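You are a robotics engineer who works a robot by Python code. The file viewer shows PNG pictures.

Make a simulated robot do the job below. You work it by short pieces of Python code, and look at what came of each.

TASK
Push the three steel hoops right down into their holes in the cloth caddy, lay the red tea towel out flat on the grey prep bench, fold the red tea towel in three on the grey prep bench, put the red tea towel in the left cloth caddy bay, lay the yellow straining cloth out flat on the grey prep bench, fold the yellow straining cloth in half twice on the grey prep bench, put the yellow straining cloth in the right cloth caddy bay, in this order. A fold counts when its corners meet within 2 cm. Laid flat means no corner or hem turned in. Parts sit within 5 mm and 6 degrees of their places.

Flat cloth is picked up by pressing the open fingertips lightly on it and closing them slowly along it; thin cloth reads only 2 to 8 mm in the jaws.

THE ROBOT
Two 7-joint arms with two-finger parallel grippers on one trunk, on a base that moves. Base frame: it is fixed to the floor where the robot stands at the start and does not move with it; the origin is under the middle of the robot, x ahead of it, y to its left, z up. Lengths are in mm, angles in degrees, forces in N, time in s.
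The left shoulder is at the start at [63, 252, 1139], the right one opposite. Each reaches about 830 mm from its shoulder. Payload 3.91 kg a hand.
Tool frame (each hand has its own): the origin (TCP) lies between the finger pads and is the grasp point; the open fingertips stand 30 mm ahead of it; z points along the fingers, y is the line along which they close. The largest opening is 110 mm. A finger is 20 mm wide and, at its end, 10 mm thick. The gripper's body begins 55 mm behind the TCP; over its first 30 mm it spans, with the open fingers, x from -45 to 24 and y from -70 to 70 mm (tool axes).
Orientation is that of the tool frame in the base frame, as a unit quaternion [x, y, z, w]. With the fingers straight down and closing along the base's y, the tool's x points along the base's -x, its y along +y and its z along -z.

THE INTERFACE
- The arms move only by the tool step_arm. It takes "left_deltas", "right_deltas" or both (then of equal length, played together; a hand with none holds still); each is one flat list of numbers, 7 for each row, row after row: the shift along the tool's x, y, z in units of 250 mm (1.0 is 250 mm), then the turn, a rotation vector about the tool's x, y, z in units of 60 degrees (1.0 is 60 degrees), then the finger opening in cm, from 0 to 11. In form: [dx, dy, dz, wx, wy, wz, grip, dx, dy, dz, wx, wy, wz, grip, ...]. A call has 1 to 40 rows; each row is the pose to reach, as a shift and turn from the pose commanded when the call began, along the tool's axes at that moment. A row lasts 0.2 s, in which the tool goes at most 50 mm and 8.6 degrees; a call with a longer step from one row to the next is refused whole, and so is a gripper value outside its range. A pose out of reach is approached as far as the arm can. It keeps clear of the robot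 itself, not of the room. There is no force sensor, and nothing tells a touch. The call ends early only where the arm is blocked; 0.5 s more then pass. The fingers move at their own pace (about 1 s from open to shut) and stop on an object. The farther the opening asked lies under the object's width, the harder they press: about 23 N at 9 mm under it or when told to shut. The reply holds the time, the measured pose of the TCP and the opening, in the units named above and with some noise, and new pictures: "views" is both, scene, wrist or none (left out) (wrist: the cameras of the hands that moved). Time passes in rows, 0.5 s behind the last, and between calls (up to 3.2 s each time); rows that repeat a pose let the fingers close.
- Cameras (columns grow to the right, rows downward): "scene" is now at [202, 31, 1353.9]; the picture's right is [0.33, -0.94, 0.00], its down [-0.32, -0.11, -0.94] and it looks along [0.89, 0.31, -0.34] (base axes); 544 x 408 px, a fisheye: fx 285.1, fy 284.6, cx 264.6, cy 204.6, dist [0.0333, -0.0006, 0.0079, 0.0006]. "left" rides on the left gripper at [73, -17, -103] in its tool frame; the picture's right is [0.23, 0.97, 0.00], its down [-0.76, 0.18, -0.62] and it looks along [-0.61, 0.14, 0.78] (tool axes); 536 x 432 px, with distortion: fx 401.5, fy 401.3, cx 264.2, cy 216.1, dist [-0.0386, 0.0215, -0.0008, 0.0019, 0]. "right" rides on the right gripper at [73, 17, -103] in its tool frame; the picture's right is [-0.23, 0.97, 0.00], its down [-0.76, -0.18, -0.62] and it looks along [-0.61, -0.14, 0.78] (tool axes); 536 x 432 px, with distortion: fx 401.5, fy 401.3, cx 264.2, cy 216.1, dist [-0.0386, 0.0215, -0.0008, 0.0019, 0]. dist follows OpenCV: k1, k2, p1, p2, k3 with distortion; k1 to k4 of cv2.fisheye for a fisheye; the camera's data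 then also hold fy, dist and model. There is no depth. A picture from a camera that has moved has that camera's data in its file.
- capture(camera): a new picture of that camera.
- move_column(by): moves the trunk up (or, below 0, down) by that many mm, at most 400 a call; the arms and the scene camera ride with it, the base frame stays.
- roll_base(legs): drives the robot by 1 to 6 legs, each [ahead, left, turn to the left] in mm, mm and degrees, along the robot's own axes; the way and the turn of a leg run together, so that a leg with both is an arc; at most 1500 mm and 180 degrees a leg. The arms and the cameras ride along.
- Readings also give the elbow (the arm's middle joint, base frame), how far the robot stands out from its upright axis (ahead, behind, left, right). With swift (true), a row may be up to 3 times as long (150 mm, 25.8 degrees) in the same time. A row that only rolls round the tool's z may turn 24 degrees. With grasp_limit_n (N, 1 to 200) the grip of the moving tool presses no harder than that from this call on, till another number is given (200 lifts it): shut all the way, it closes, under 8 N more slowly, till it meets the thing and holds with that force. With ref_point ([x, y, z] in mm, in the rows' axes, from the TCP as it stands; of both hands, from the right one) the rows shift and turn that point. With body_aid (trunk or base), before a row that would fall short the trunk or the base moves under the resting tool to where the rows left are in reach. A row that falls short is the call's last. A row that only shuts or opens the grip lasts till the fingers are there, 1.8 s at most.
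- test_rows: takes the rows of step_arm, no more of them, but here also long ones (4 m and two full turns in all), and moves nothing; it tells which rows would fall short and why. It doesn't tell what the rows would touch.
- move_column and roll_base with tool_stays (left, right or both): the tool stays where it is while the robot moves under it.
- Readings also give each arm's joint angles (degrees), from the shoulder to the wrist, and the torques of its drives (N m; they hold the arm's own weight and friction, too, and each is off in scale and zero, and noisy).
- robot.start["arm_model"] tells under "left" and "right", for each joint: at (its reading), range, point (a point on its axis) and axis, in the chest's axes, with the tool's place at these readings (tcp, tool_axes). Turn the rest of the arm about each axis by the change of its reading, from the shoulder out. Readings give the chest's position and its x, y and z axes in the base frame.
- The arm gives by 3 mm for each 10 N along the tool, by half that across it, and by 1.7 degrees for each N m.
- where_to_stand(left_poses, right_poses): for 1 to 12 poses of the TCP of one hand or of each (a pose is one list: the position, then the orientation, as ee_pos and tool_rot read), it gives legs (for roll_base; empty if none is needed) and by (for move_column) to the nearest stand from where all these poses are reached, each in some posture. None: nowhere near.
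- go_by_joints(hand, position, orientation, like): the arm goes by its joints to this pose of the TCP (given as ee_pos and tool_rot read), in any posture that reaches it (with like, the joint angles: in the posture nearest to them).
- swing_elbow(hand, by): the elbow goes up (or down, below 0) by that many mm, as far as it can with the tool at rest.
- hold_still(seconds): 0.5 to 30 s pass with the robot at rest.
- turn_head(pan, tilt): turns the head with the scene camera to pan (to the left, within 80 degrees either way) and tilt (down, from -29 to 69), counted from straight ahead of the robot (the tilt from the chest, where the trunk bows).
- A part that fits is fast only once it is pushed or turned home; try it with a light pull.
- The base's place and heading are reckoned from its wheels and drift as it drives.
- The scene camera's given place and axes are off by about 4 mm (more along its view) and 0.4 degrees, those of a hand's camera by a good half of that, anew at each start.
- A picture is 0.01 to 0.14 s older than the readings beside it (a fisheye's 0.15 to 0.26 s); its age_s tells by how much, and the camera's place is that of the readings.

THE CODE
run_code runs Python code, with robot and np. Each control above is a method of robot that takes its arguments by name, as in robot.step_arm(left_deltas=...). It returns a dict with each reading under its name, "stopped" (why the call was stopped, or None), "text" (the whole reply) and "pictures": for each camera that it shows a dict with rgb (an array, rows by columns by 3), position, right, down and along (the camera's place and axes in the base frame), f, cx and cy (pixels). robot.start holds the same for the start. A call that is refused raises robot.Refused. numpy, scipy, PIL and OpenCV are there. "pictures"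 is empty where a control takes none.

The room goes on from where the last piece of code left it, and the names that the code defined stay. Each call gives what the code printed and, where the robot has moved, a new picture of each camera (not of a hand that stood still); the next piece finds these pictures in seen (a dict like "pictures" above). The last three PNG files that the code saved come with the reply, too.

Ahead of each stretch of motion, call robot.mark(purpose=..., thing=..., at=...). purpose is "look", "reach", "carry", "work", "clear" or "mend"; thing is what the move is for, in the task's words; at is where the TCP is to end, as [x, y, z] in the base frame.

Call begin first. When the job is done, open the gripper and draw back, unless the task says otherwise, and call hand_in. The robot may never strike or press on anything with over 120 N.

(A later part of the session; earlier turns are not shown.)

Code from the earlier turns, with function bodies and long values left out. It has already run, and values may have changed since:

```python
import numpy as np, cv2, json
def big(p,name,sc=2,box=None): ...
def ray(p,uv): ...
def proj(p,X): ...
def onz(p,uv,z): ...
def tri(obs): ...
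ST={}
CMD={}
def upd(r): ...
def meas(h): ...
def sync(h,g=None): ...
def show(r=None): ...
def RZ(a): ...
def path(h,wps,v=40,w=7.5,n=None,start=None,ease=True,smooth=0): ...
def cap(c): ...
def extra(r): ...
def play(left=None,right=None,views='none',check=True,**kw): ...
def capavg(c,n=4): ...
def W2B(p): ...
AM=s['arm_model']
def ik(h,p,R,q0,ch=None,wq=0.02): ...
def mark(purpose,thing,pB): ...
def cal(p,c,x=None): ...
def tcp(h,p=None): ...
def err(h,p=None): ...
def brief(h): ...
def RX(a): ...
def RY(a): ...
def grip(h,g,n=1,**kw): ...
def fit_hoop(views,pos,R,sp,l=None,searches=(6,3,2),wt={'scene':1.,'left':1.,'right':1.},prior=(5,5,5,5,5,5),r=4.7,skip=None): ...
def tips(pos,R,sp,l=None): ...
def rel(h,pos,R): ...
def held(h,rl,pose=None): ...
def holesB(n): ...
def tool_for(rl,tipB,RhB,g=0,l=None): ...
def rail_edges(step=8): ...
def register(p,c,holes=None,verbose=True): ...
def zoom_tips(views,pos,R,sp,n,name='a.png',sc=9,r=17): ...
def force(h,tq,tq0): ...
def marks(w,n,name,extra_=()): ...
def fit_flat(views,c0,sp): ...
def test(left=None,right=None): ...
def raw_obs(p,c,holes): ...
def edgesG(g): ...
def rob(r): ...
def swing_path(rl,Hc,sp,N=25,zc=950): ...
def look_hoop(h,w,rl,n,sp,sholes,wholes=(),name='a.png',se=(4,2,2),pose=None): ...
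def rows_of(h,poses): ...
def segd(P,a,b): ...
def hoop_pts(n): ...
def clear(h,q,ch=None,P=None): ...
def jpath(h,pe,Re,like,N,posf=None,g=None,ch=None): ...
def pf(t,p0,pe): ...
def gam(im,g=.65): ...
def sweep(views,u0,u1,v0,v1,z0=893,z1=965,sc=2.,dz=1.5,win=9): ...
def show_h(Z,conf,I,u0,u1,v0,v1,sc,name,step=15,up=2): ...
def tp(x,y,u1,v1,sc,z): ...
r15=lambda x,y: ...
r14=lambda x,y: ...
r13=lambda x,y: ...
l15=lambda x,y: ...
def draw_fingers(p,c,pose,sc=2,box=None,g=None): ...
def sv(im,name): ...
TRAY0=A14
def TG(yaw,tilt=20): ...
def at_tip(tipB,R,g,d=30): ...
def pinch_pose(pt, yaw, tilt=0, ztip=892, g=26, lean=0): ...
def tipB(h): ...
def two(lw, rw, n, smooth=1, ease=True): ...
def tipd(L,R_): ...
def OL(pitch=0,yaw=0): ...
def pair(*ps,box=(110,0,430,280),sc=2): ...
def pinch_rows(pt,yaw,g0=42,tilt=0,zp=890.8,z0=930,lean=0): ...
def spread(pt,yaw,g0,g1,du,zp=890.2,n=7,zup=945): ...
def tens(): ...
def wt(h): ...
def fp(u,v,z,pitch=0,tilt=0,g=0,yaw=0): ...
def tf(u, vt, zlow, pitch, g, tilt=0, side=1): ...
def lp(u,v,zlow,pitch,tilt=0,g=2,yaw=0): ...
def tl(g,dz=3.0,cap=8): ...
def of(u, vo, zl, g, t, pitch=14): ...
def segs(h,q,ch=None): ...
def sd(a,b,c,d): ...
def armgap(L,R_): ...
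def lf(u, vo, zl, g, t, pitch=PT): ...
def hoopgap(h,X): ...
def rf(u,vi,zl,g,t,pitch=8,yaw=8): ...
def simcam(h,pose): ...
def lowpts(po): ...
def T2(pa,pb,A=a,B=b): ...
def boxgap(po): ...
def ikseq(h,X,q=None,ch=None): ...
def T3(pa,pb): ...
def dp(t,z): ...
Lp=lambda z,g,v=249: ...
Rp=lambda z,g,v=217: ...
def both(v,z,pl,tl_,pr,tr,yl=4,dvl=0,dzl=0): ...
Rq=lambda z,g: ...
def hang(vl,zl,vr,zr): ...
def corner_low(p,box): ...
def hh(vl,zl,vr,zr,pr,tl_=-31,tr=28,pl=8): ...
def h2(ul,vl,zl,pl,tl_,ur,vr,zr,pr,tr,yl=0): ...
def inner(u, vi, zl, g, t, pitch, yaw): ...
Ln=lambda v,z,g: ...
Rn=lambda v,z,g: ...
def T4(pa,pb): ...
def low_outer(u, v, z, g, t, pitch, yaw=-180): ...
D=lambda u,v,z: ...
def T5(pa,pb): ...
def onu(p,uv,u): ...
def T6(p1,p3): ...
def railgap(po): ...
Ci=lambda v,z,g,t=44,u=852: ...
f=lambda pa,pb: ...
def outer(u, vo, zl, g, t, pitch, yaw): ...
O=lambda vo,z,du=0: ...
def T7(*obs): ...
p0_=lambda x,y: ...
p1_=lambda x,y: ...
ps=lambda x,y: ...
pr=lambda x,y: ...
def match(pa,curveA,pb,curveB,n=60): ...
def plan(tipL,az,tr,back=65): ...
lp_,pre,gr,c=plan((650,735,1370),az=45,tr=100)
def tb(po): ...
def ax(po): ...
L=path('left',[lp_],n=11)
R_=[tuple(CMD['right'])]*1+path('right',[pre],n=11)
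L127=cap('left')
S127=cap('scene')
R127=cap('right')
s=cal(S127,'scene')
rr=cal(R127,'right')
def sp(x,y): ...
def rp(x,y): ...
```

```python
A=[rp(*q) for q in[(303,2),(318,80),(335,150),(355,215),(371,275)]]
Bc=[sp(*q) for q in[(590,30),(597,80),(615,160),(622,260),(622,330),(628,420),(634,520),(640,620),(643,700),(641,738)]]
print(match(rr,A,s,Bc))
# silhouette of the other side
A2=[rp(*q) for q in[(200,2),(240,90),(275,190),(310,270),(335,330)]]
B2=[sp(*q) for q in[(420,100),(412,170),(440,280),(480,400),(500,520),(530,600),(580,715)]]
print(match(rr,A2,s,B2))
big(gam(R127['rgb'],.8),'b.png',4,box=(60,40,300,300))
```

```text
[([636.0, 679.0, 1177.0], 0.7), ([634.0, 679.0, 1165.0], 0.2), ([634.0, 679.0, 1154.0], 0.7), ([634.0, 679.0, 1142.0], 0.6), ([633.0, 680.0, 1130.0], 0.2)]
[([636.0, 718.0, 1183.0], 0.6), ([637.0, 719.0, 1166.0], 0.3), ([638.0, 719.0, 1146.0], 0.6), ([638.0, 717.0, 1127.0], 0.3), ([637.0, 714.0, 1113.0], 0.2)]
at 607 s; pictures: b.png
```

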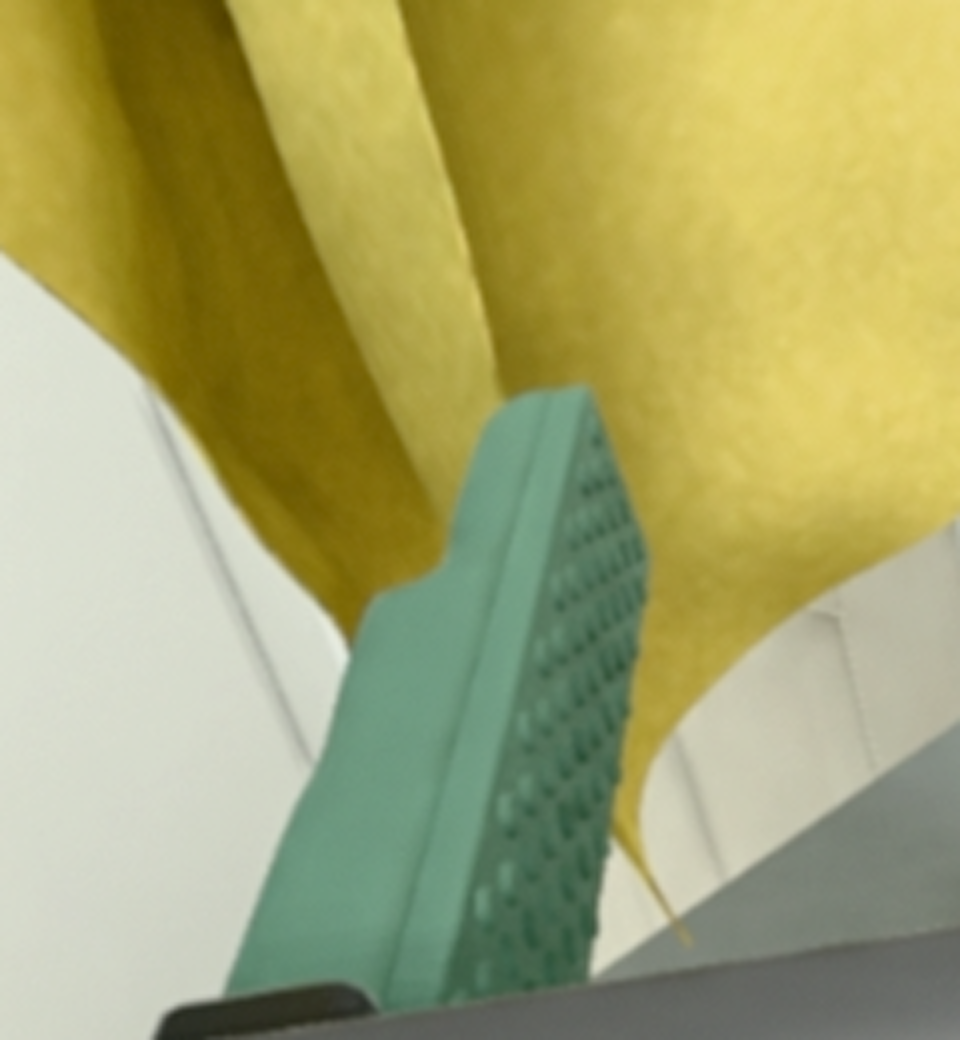

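```python
def benchgap(h,X,q=None):
    q=np.array(ST[h+'_joint angles']) if q is None else q;o=[]
    lo=np.array([478,-600,0]);hi=np.array([1013,920,892])
    for x in X:
        q,e=ik(h,x[0],x[1],q);S_=segs(h,q);m=1e9
        for a,b,r_ in S_:
            P=W2B(a+(b-a)*np.linspace(0,1,15)[:,None]);d=np.linalg.norm(np.maximum(np.maximum(lo-P,P-hi),0),axis=1).min()-r_;m=min(m,d)
        o.append(int(m))
    return o,[W2B(S_[1][0]).round().tolist()]
c=np.array([636,686,1060.])
def side(az,tr,yaw=-90): return RZ(-az)*RX(tr)*OL(0,yaw)
print(benchgap('right',[tuple(CMD['right'])]),W2B(ST['right_elbow']))
for az,tr in((20,90),(20,80),(10,85),(25,85)):
    Rg=side(az,tr);z=Rg.apply([0,0,1]);g=c+[0,-2,12]+19*z
    w=[at_tip(g-45*z+[0,0,8],Rg,36),at_tip(g,Rg,32)]
    X=path('right',w,v=20,w=6)
    print(az,tr,g.round(),test(None,X),benchgap('right',X),min(hoopgap('right',X)))
```

```text
([4], [[372.0, 343.0, 848.0]]) [371.59 345.36 850.1 ]
20 90 [ 642.  702. 1072.] every row is in reach ([1, -4, -7, -8, -6, -13, -20, -23], [[435.0, 269.0, 909.0]]) 39
20 80 [ 642.  702. 1069.] every row is in reach ([0, -5, -10, -14, -17, -18, -24, -28, -30], [[450.0, 285.0, 917.0]]) 34
10 85 [ 639.  703. 1070.] every row is in reach ([0, -6, -10, -11, -10, -10, -11, -16, -21, -23], [[455.0, 267.0, 930.0]]) 8
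25 85 [ 644.  701. 1070.] every row is in reach ([1, -2, -7, -10, -12, -18, -23, -25], [[432.0, 292.0, 898.0]]) 54
at 607 s; pictures: scene
```

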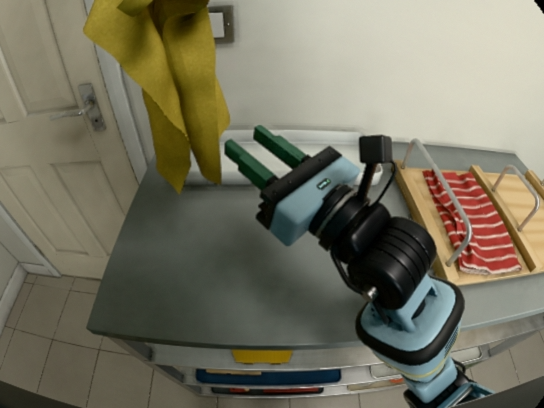

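```python
mark('reach','yellow straining cloth corner',(642,702,1172))
r=upd(robot.move_column(by=100));print(extra(r))
sync('left');sync('right');show()
print(tipB('left').round(),tipB('right').round(),W2B(ST['right_elbow']).round())
```

```text
[]
left [ 413.9  896.6 1492.5] z [0.403, -0.362, -0.84] y [0.48, 0.866, -0.142] gap 11.8 err [0. 0. 0.] rerr 0.0
   q [120.0, 16.3, -41.0, 62.2, 87.9, -114.8, 12.0] tq [26.18, -0.26, 4.15, 1.15, 0.24, 0.78, 0.12] elb [182.9, 1039.1, 1396.7]
right [ 432.   783.4 1212.5] z [0.482, 0.859, 0.172] y [0.872, -0.489, -0.004] gap 35.8 err [0. 0. 0.] rerr 0.0
   q [29.4, -2.4, -23.6, 122.5, -150.1, 43.5, -12.0] tq [13.27, -4.32, 0.71, 6.14, 0.1, -0.78, 0.07] elb [192.4, 468.1, 956.9]
t 609.0 stopped None base [-15.7, 645.4, 16.2] chest [-26.2, 640.0, 1258.5] trunk [-508.0, 6.0] out [522.0, 280.0, 406.0, 311.0]
[ 654.  734. 1467.] [ 652.  655. 1218.] [314. 397. 957.]
at 609 s; pictures: scene, right, left
```

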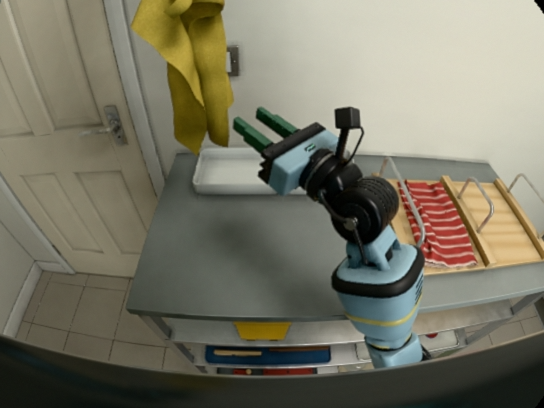

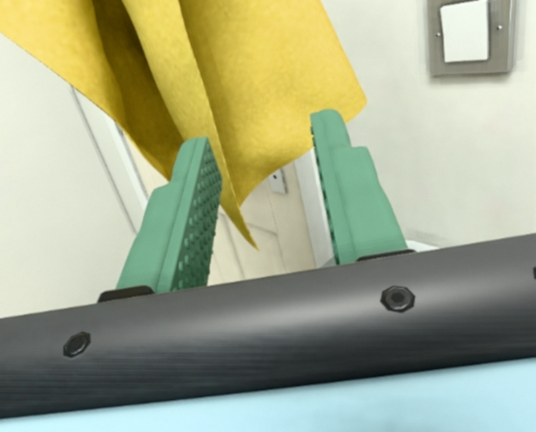

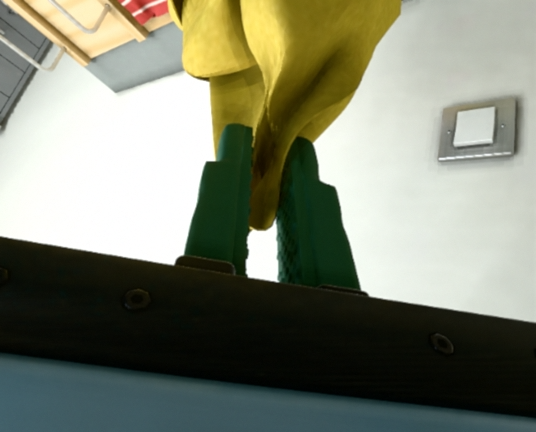

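```python
S128=cap('scene');R128=cap('right')
big(gam(S128['rgb'],.75),'a.png',4,box=(60,0,320,220));big(R128,'b.png',2)
print(W2B(S128['position']),S128['along'])
```

```text
[ 260.66  623.51 1438.6 ] [ 0.67  0.19 -0.72]
at 612 s; pictures: a.png, b.png
```

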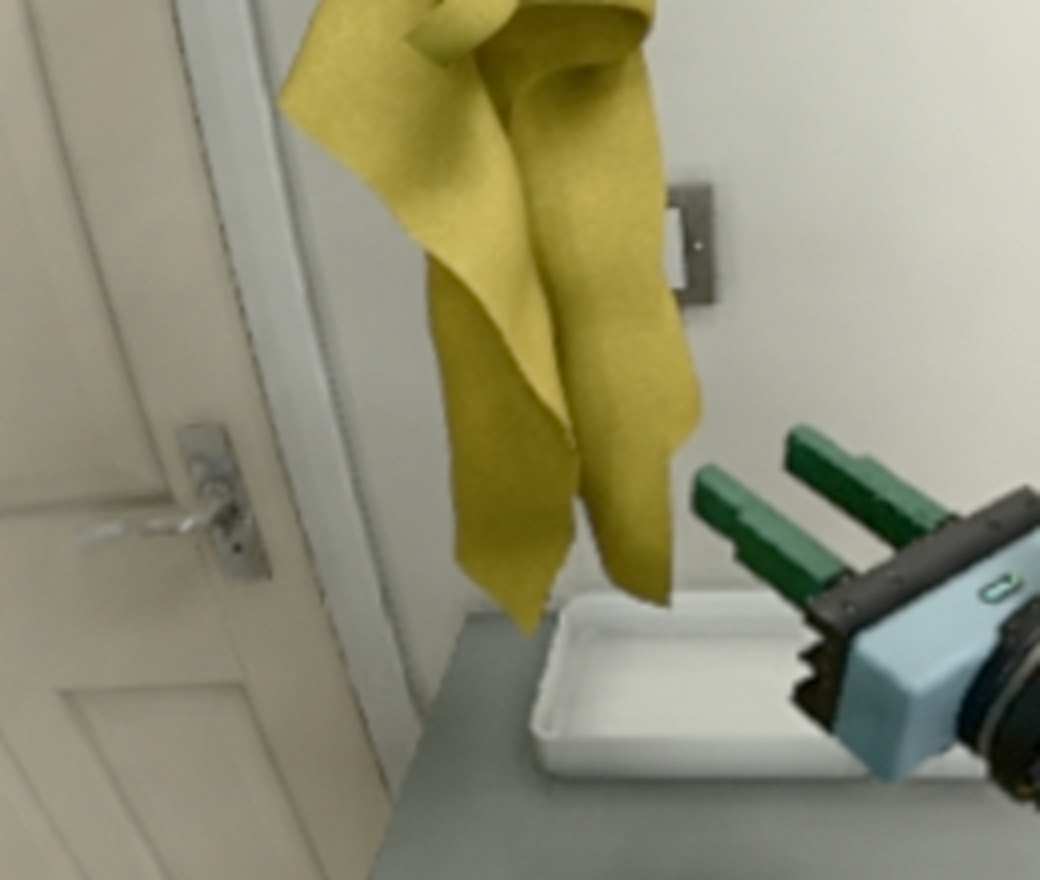

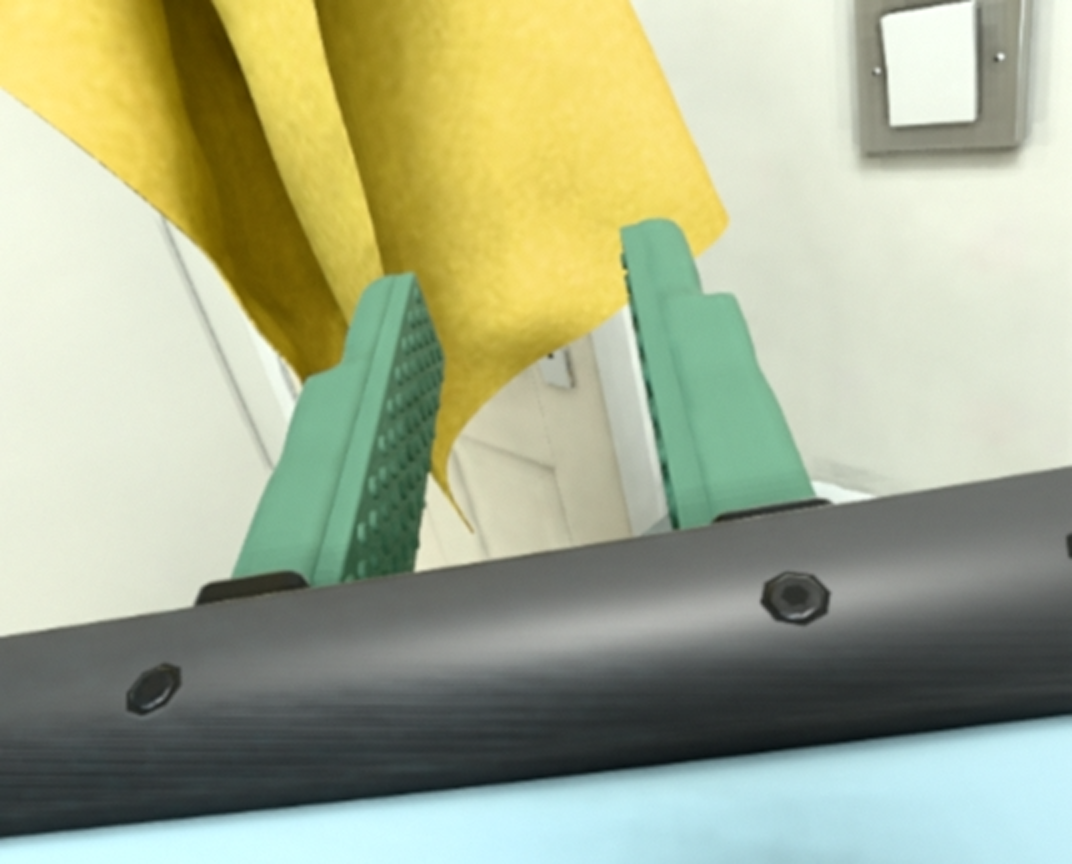

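```python
s=cal(S128,'scene');rr=cal(R128,'right')
c,e=T7((s,sp(669,605)),(rr,rp(473,533)));print(c,e);c=np.array(c)
A=[rp(*q) for q in[(316,2),(328,80),(352,150),(370,215),(380,272)]]
Bc=[sp(*q) for q in[(645,70),(662,170),(666,280),(668,400),(671,500),(670,604)]]
print(match(rr,A,s,Bc))
CMD['left'][2]=0;CMD['right'][2]=36
for az,tr in((22,90),):
    Rg=side(az,tr);z=Rg.apply([0,0,1]);g=c+[0,-1,12]+19*z
    w=[at_tip(g-48*z+[0,0,10],side(az+5,tr+2),36),at_tip(g,Rg,30)]
    X=path('right',w,v=18,w=5,smooth=1)
    print(az,tr,g.round(),test(None,X),benchgap('right',X),min(hoopgap('right',X)));print([tb(x).tolist() for x in X])
```

```text
[644.0, 688.0, 1159.0] [[0.2, 0.7], [-0.0, -2.5]]
[([642.0, 680.0, 1276.0], 1.3), ([640.0, 681.0, 1263.0], 0.7), ([640.0, 681.0, 1251.0], 0.7), ([640.0, 682.0, 1239.0], 0.2), ([638.0, 682.0, 1227.0], 0.6)]
22 90 [ 651.  705. 1171.] every row is in reach ([96, 91, 88, 85, 82, 79, 76, 75], [[373.0, 345.0, 990.0]]) 108
[[650.0, 656.0, 1212.0], [646.0, 657.0, 1204.0], [641.0, 658.0, 1196.0], [637.0, 661.0, 1187.0], [637.0, 668.0, 1181.0], [642.0, 681.0, 1176.0], [647.0, 695.0, 1173.0], [651.0, 705.0, 1171.0]]
at 612 s; pictures: scene
```

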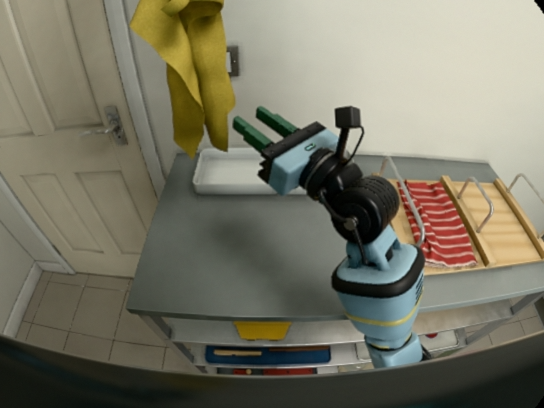

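```python
mark('reach','yellow straining cloth corner',g)
r=play(None,X)
S129=cap('scene');R129=cap('right')
big(gam(S129['rgb'],.75),'a.png',5,box=(140,60,320,220));big(R129,'b.png',2)
```

```text
at 614 s; pictures: scene, right, a.png, b.png
```

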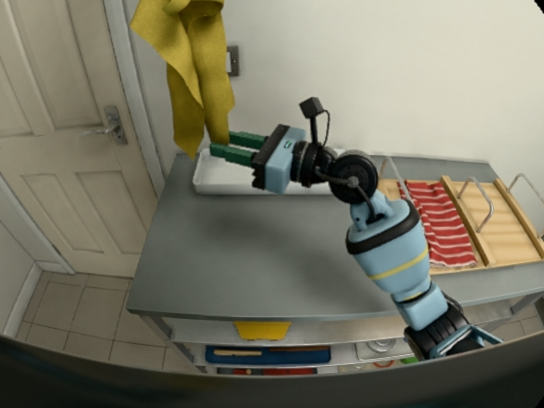

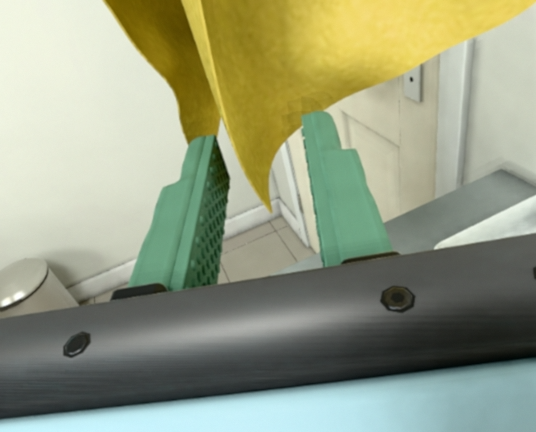

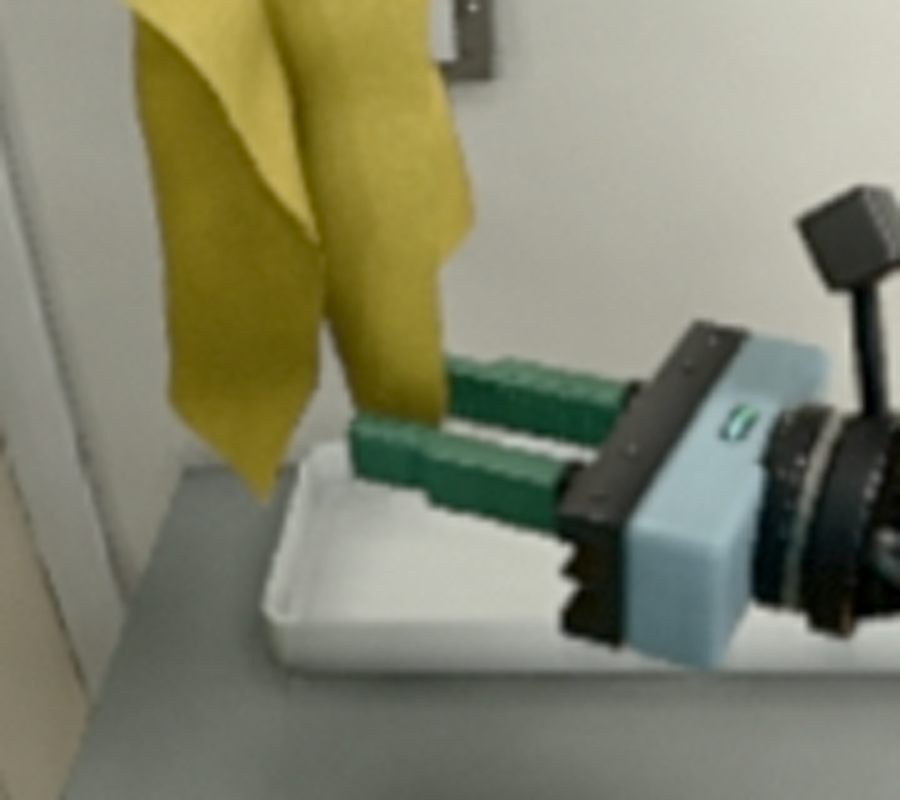

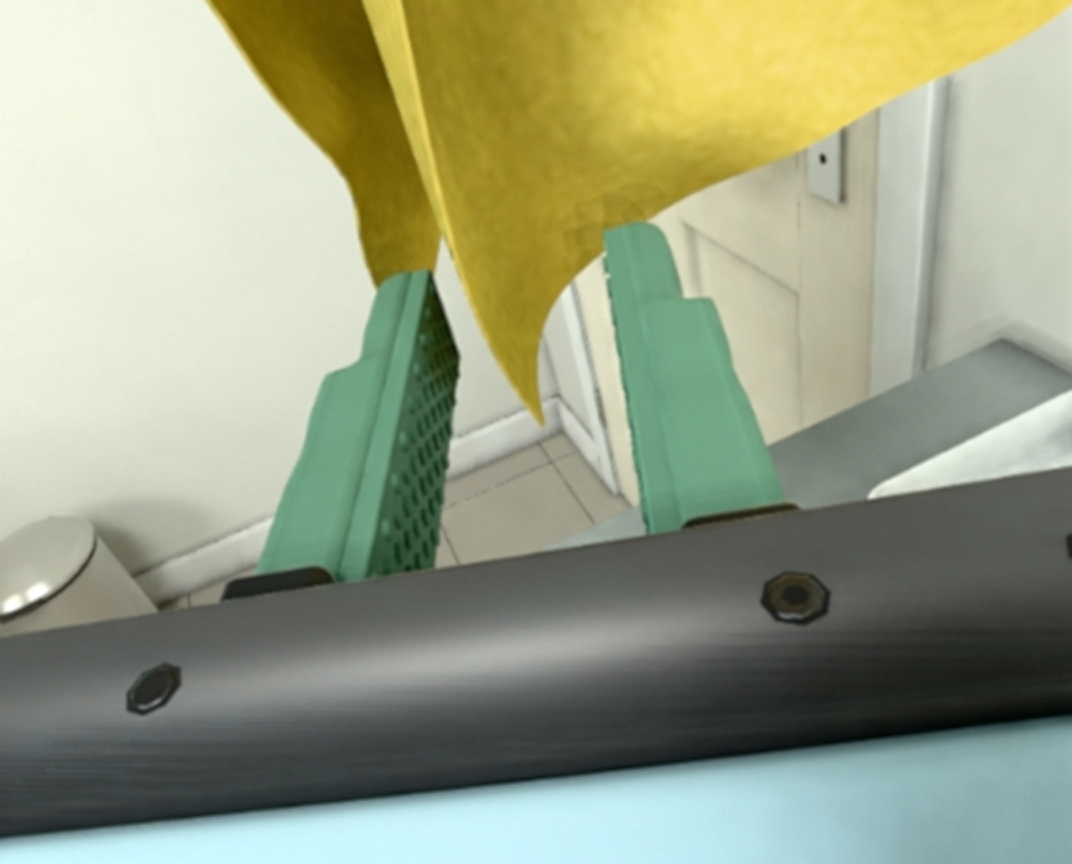

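```python
r2=cal(R129,'right')
X_,e=tri([(rr,rp(473,533)),(r2,rp(542,427)),(s,sp(669,605))]);print(W2B(X_),e)
p,R=meas('right');print('tool',R.inv().apply(X_-p))
for q in[(542,427),(490,340),(450,250),(548,330),(570,280),(600,255)]:
    d=R.inv().apply(ray(r2,rp(*q)));o=R.inv().apply(r2['position']-p)
    print(q,[np.round(o+d*(x-o[0])/d[0]).tolist() for x in(-10,0,10)])
```

```text
[ 643.62  687.45 1159.35] [array([-0.6, -1.6]), array([ 0.7, -2.2]), array([0.4, 0.9])]
tool [-14.48  -0.24  11.33]
(542, 427) [[-10.0, 0.0, 4.0], [0.0, 2.0, -9.0], [10.0, 5.0, -22.0]]
(490, 340) [[-10.0, -10.0, 35.0], [0.0, -7.0, 19.0], [10.0, -3.0, 2.0]]
(450, 250) [[-10.0, -22.0, 81.0], [0.0, -17.0, 59.0], [10.0, -12.0, 37.0]]
(548, 330) [[-10.0, 2.0, 35.0], [0.0, 4.0, 18.0], [10.0, 6.0, 1.0]]
(570, 280) [[-10.0, 7.0, 53.0], [0.0, 8.0, 34.0], [10.0, 10.0, 15.0]]
(600, 255) [[-10.0, 14.0, 62.0], [0.0, 15.0, 42.0], [10.0, 15.0, 22.0]]
at 614 s; pictures: none, as the robot has not moved
```

```python
p,R,_=CMD['right']
r=play(None,[(p,R,15),(p,R,0),(p,R,0)],grasp_limit_n=200)
print(ST['right_finger_gap'],ST['left_finger_gap'])
lw=[at_tip((650,820,1440),RZ(-35)*RX(-20)*OL(28,0),0),at_tip((635,835,1330),RZ(-15)*RX(-35)*OL(20,-30),0)]
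rw=[at_tip((635,620,1260),RZ(-12)*RX(55)*OL(5,-90),0),at_tip((610,580,1420),RX(15)*OL(15,-90),0)]
L,R_=two(lw,rw,[6,7])
print(test(L,R_));print(armgap(L,R_));print(tipd(L,R_))
R130=cap('right');big(R130,'b.png',1.5)
```

```text
1.8 11.8
every row is in reach
[(259, 0), (251, 0), (241, 0), (235, 0), (233, 0), (235, 0), (233, 0), (222, 0), (207, 0), (196, 0), (192, 0), (194, 0), (200, 0), (205, 0), (214, 0)]
[291. 281. 272. 264. 261. 263. 262. 252. 239. 233. 233. 240. 252. 264. 272.]
at 616 s; pictures: scene, right, b.png
```

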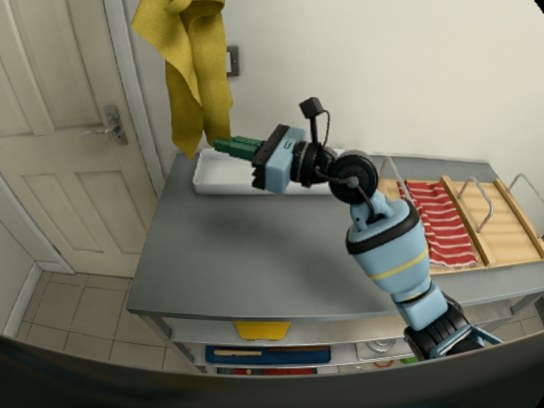

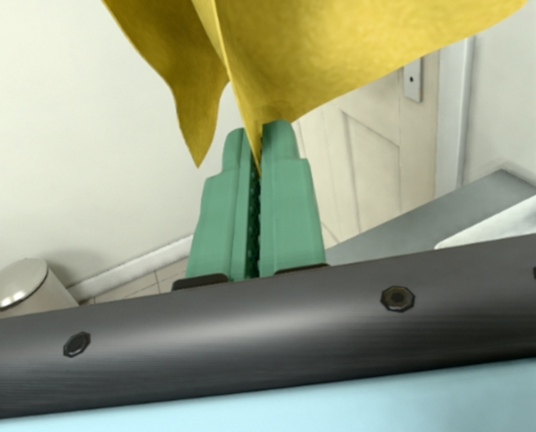

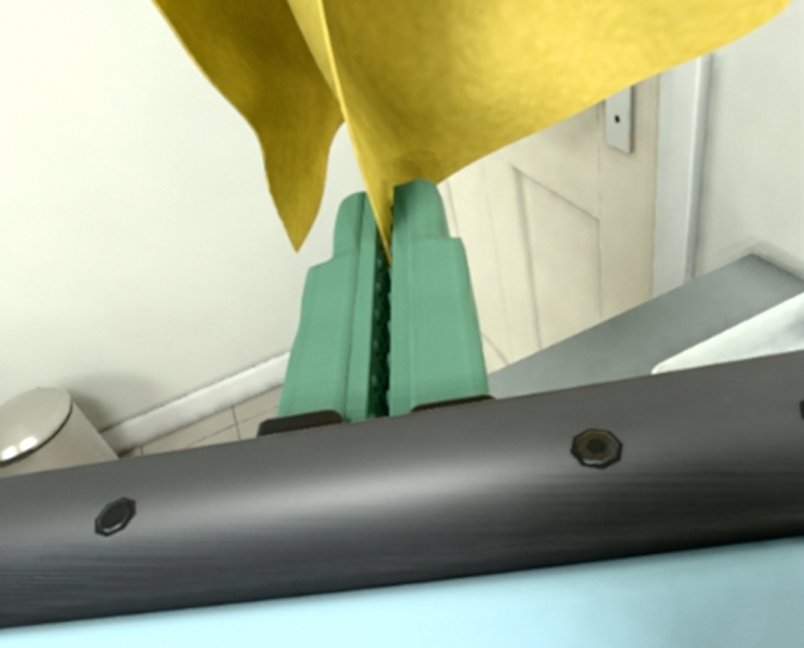

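```python
mark('work','yellow straining cloth',(610,580,1420))
pl,Rl,_=L[-1]
L2=L+[(pl,Rl,40),(pl,Rl,45)]+path('left',[at_tip((630,880,1320),RZ(-8)*RX(-45)*OL(15,-45),45)],start=(pl,Rl,45),n=3)
r=play(L2,R_)
print(ST['right_finger_gap'],ST['left_finger_gap'])
```

```text
1.8 44.4
at 622 s; pictures: scene, right, left
```

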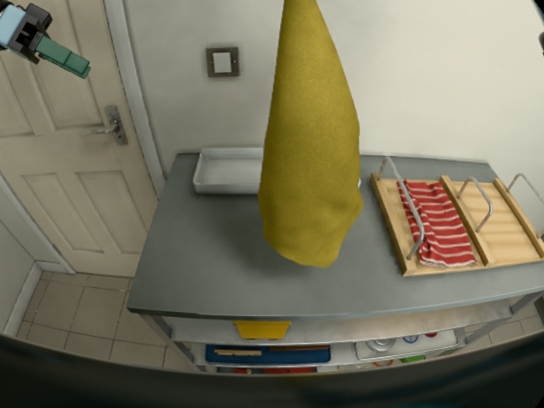

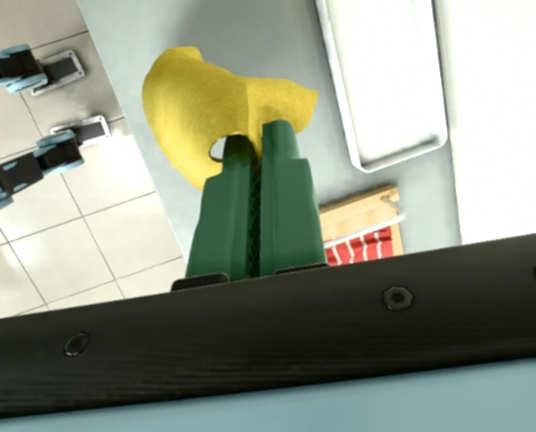

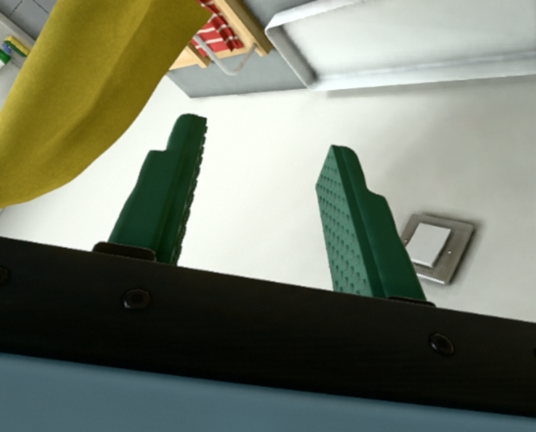

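```python
S131=cap('scene');R131=cap('right');L131=cap('left')
big(gam(S131['rgb'],.75),'a.png',3,box=(140,0,440,290));big(R131,'b.png',1.5);big(L131,'c.png',1.5)
```

```text
at 626 s; pictures: a.png, b.png, c.png
```

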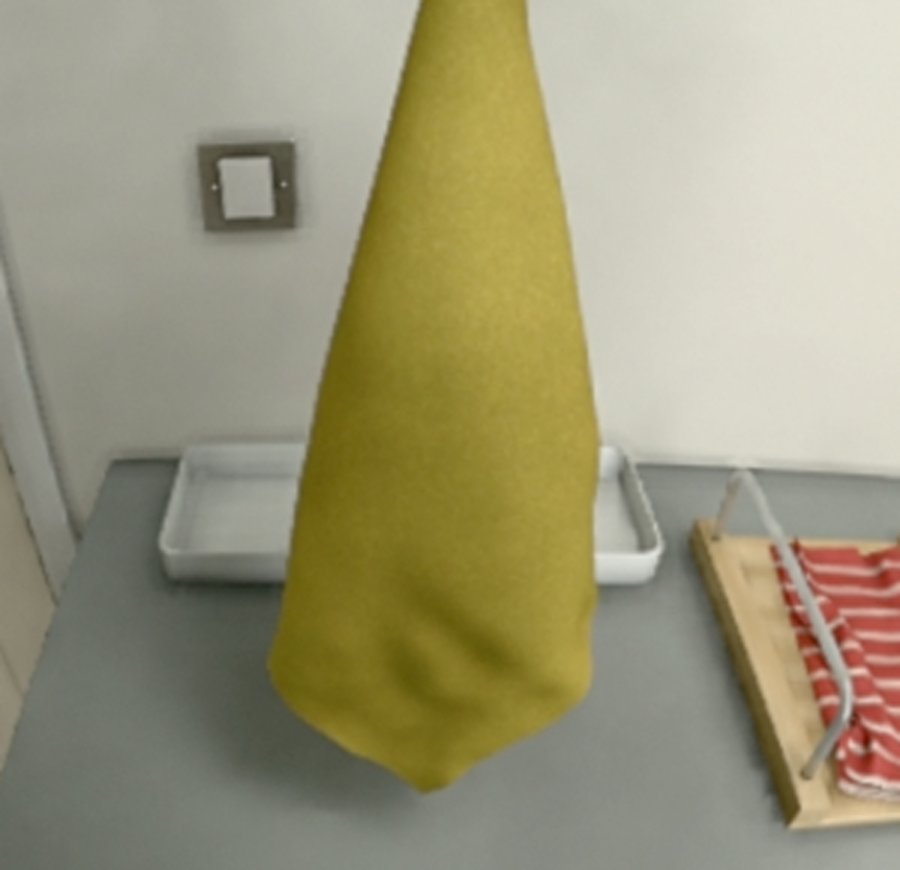

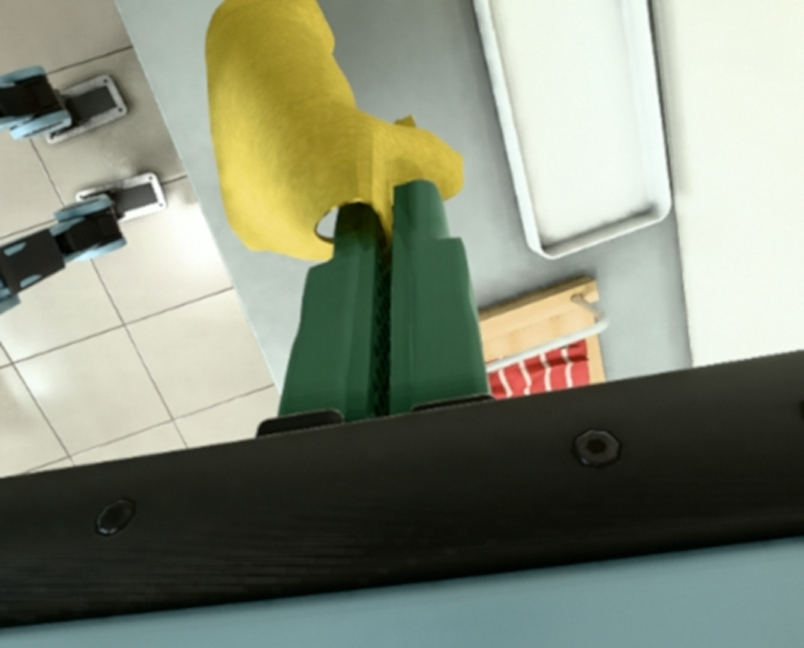

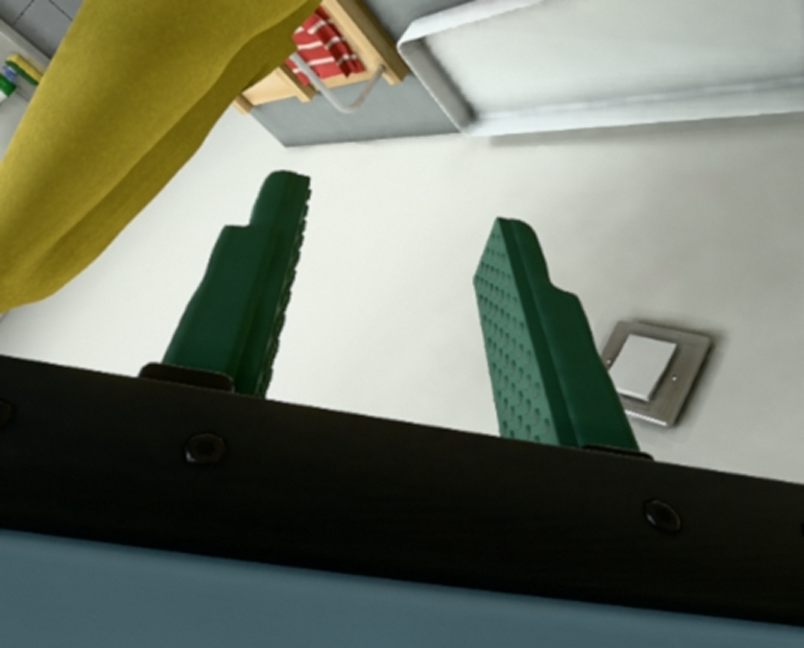

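```python
S131=cap('scene');R131=cap('right');L131=cap('left')
big(gam(S131['rgb'],.75),'a.png',3,box=(140,0,440,290));big(R131,'b.png',1.5);big(L131,'c.png',1.5)
s=cal(S131,'scene')
for q in[(283,264),(230,222),(337,228)]:
    print(q,[W2B(onz(s,q,z)).round().tolist() for z in(900,950,1000,1050,1100)])
show()
```

```text
(283, 264) [[594.0, 586.0, 900.0], [562.0, 590.0, 950.0], [531.0, 594.0, 1000.0], [500.0, 597.0, 1050.0], [469.0, 601.0, 1100.0]]
(230, 222) [[713.0, 711.0, 900.0], [671.0, 703.0, 950.0], [628.0, 695.0, 1000.0], [586.0, 687.0, 1050.0], [543.0, 679.0, 1100.0]]
(337, 228) [[695.0, 449.0, 900.0], [654.0, 466.0, 950.0], [613.0, 483.0, 1000.0], [573.0, 500.0, 1050.0], [532.0, 516.0, 1100.0]]
left [ 349.6 1038.  1343.2] z [0.35, -0.64, -0.684] y [0.591, 0.717, -0.368] gap 44.4 err [-2.89 -0.77  2.71] rerr 0.2
   q [98.8, 55.6, -51.1, 87.8, 120.1, -92.1, -3.2] tq [22.74, -0.54, 5.87, 0.89, 0.61, 0.81, 0.11] elb [47.4, 1196.1, 1277.4]
right [ 419.2  717.2 1450.4] z [0.186, 0.312, -0.932] y [0.945, 0.203, 0.256] gap 1.8 err [-1.9   0.88  2.41] rerr 0.4
   q [125.4, 13.7, -60.3, 71.4, -81.5, 111.3, -21.6] tq [18.7, 1.23, 5.31, -1.21, -0.12, -0.3, 0.0] elb [349.3, 432.7, 1422.1]
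t 621.3 stopped None base [-15.7, 645.4, 16.2] chest [-28.0, 640.4, 1258.7] trunk [-508.0, 6.0] out [511.0, 280.0, 589.0, 386.0]
at 630 s; pictures: a.png, b.png, c.png
```

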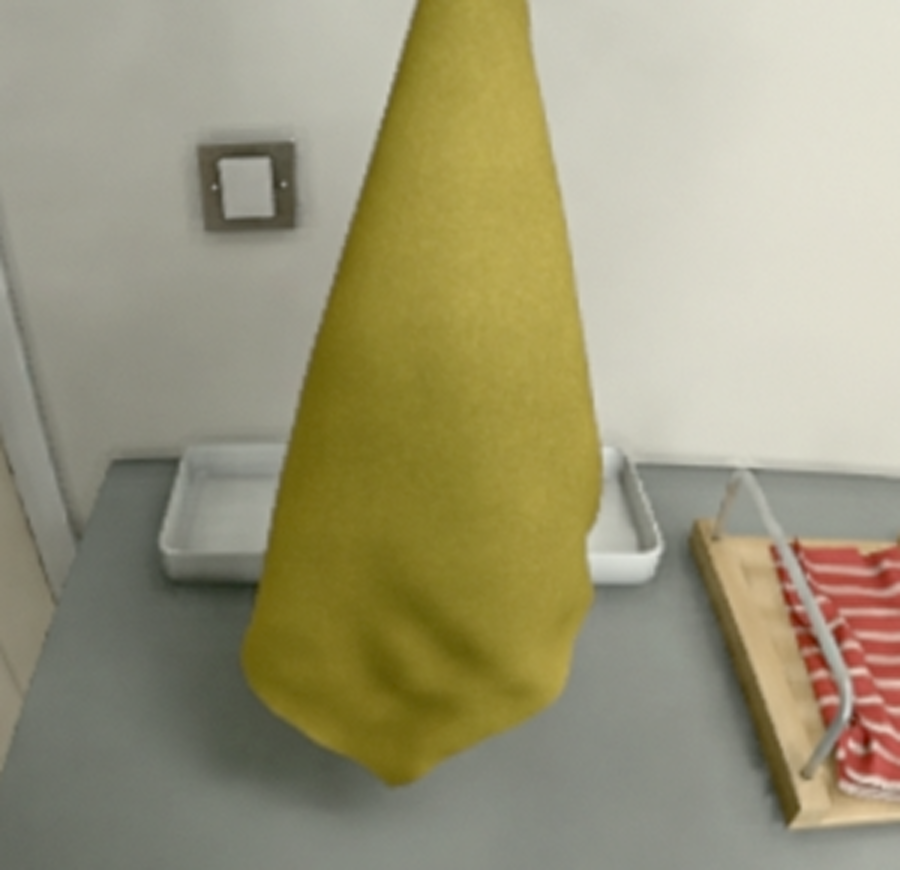

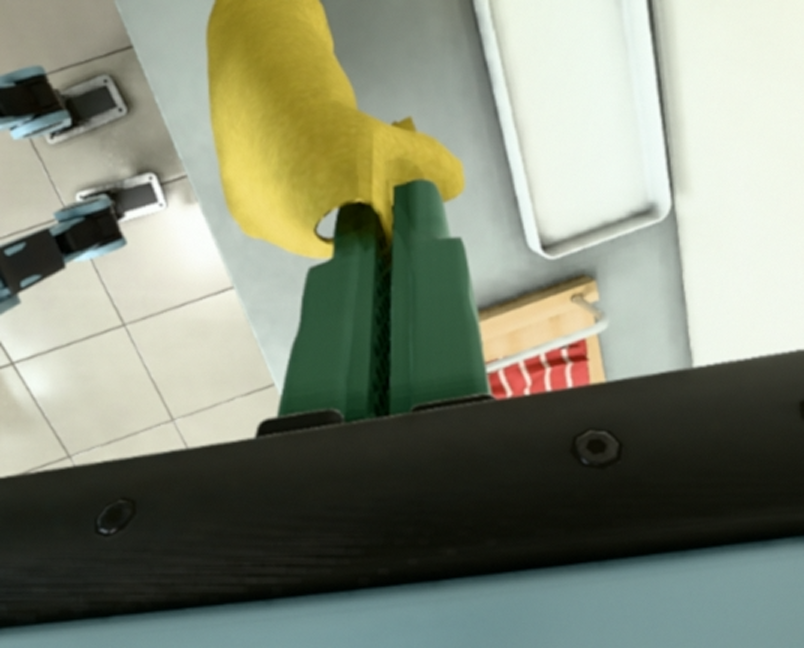

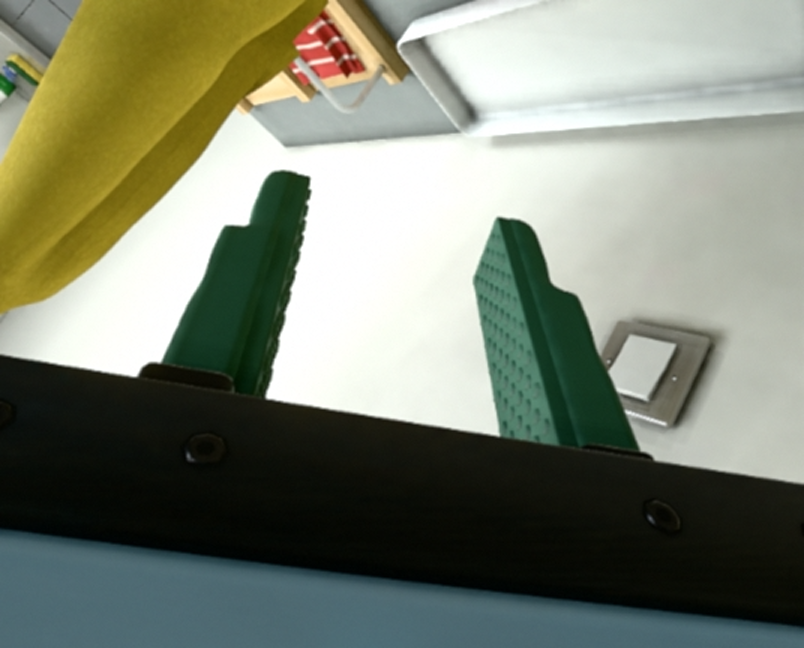

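```python
print(AM['left']['range'],AM['right']['range'])
R0=RX(15)*OL(15,-90)
for rot in(80,90,100):
  for Rt in(RZ(rot)*R0, RX(15)*OL(15,-90+rot)):
    rw=at_tip((610,580,1440),Rt,0);lw=fp(640,810,1110,8,-72,40,-90)
    L,R_=two([lw],[rw],[14])
    print(rot,test(L,R_)[:300],min(armgap(L,R_)),benchgap('left',L[-2:]))
```

```text
[[-66.0, 170.0], [-23.0, 147.0], [-147.0, 147.0], [2.0, 144.0], [-164.0, 164.0], [-115.0, 115.0], [-172.0, 172.0]] [[-66.0, 170.0], [-23.0, 147.0], [-147.0, 147.0], [2.0, 144.0], [-164.0, 164.0], [-115.0, 115.0], [-172.0, 172.0]]
80 every row is in reach (281, 0) ([171, 165], [[330.0, 1132.0, 1115.0]])
80 every row is in reach (281, 0) ([171, 165], [[330.0, 1132.0, 1115.0]])
90 right hand would fall short: row 14, 15, 16 (row 14: joint 6 at its end (1 is at the shoulder); short by 2.0 mm and 5.0 degrees; no clear posture reaches the last pose from here; it does with the base 100.0 mm ahead and 0.0 to the left; it does with the tool turned by [28.0, 8.0, -8.0] degrees about (281, 0) ([171, 165], [[330.0, 1132.0, 1115.0]])
90 every row is in reach (281, 0) ([171, 165], [[330.0, 1132.0, 1115.0]])
100 right hand would fall short: row 13, 14, 15, 16 (row 13: joint 6 at its end (1 is at the shoulder); short by 2.0 mm and 6.0 degrees; no clear posture reaches the last pose from here; it does with the base 100.0 mm ahead and 0.0 to the left; it does with the tool turned by [26.0, -10.0, -11.0] degree (281, 0) ([171, 165], [[330.0, 1132.0, 1115.0]])
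100 every row is in reach (281, 0) ([171, 165], [[330.0, 1132.0, 1115.0]])
at 630 s; pictures: scene
```

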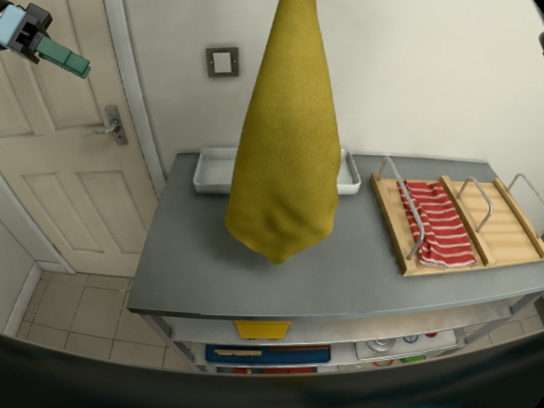

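```python
rw=at_tip((610,580,1440),RX(15)*OL(15,0),0);lw=fp(630,800,1095,8,-62,40,-90)
L,R_=two([lw],[rw],[13])
mark('reach','yellow straining cloth corner',(630,800,1095))
r=play(L,R_)
print(ST['right_finger_gap'])
```

```text
1.8
at 633 s; pictures: scene, right, left
```

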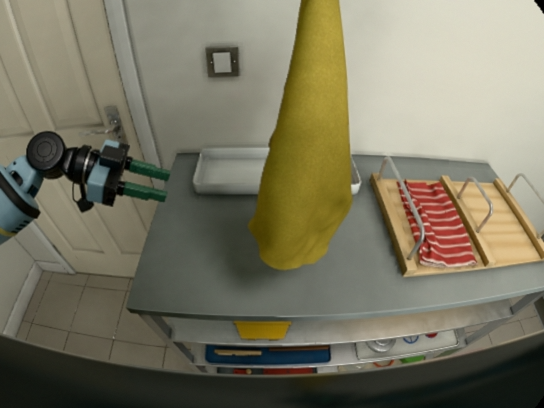

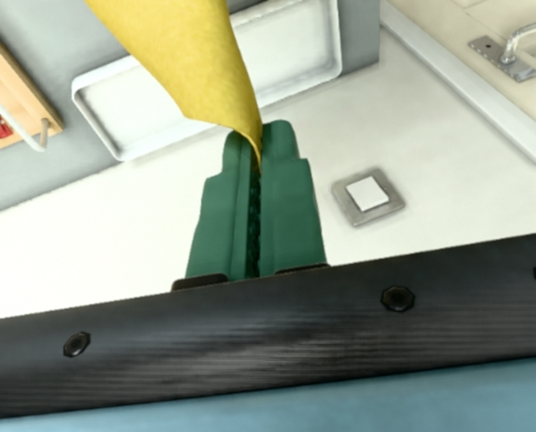

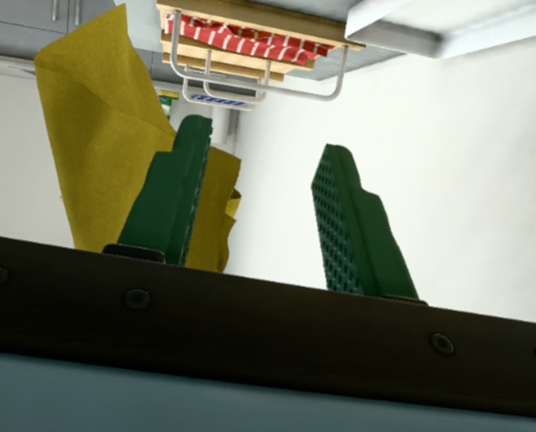

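```python
S132=cap('scene');L132=cap('left');R132=cap('right')
big(gam(S132['rgb'],.75),'a.png',3,box=(140,0,440,290));big(R132,'b.png',1.5);big(gam(L132['rgb'],.75),'c.png',2)
```

```text
at 634 s; pictures: a.png, b.png, c.png
```

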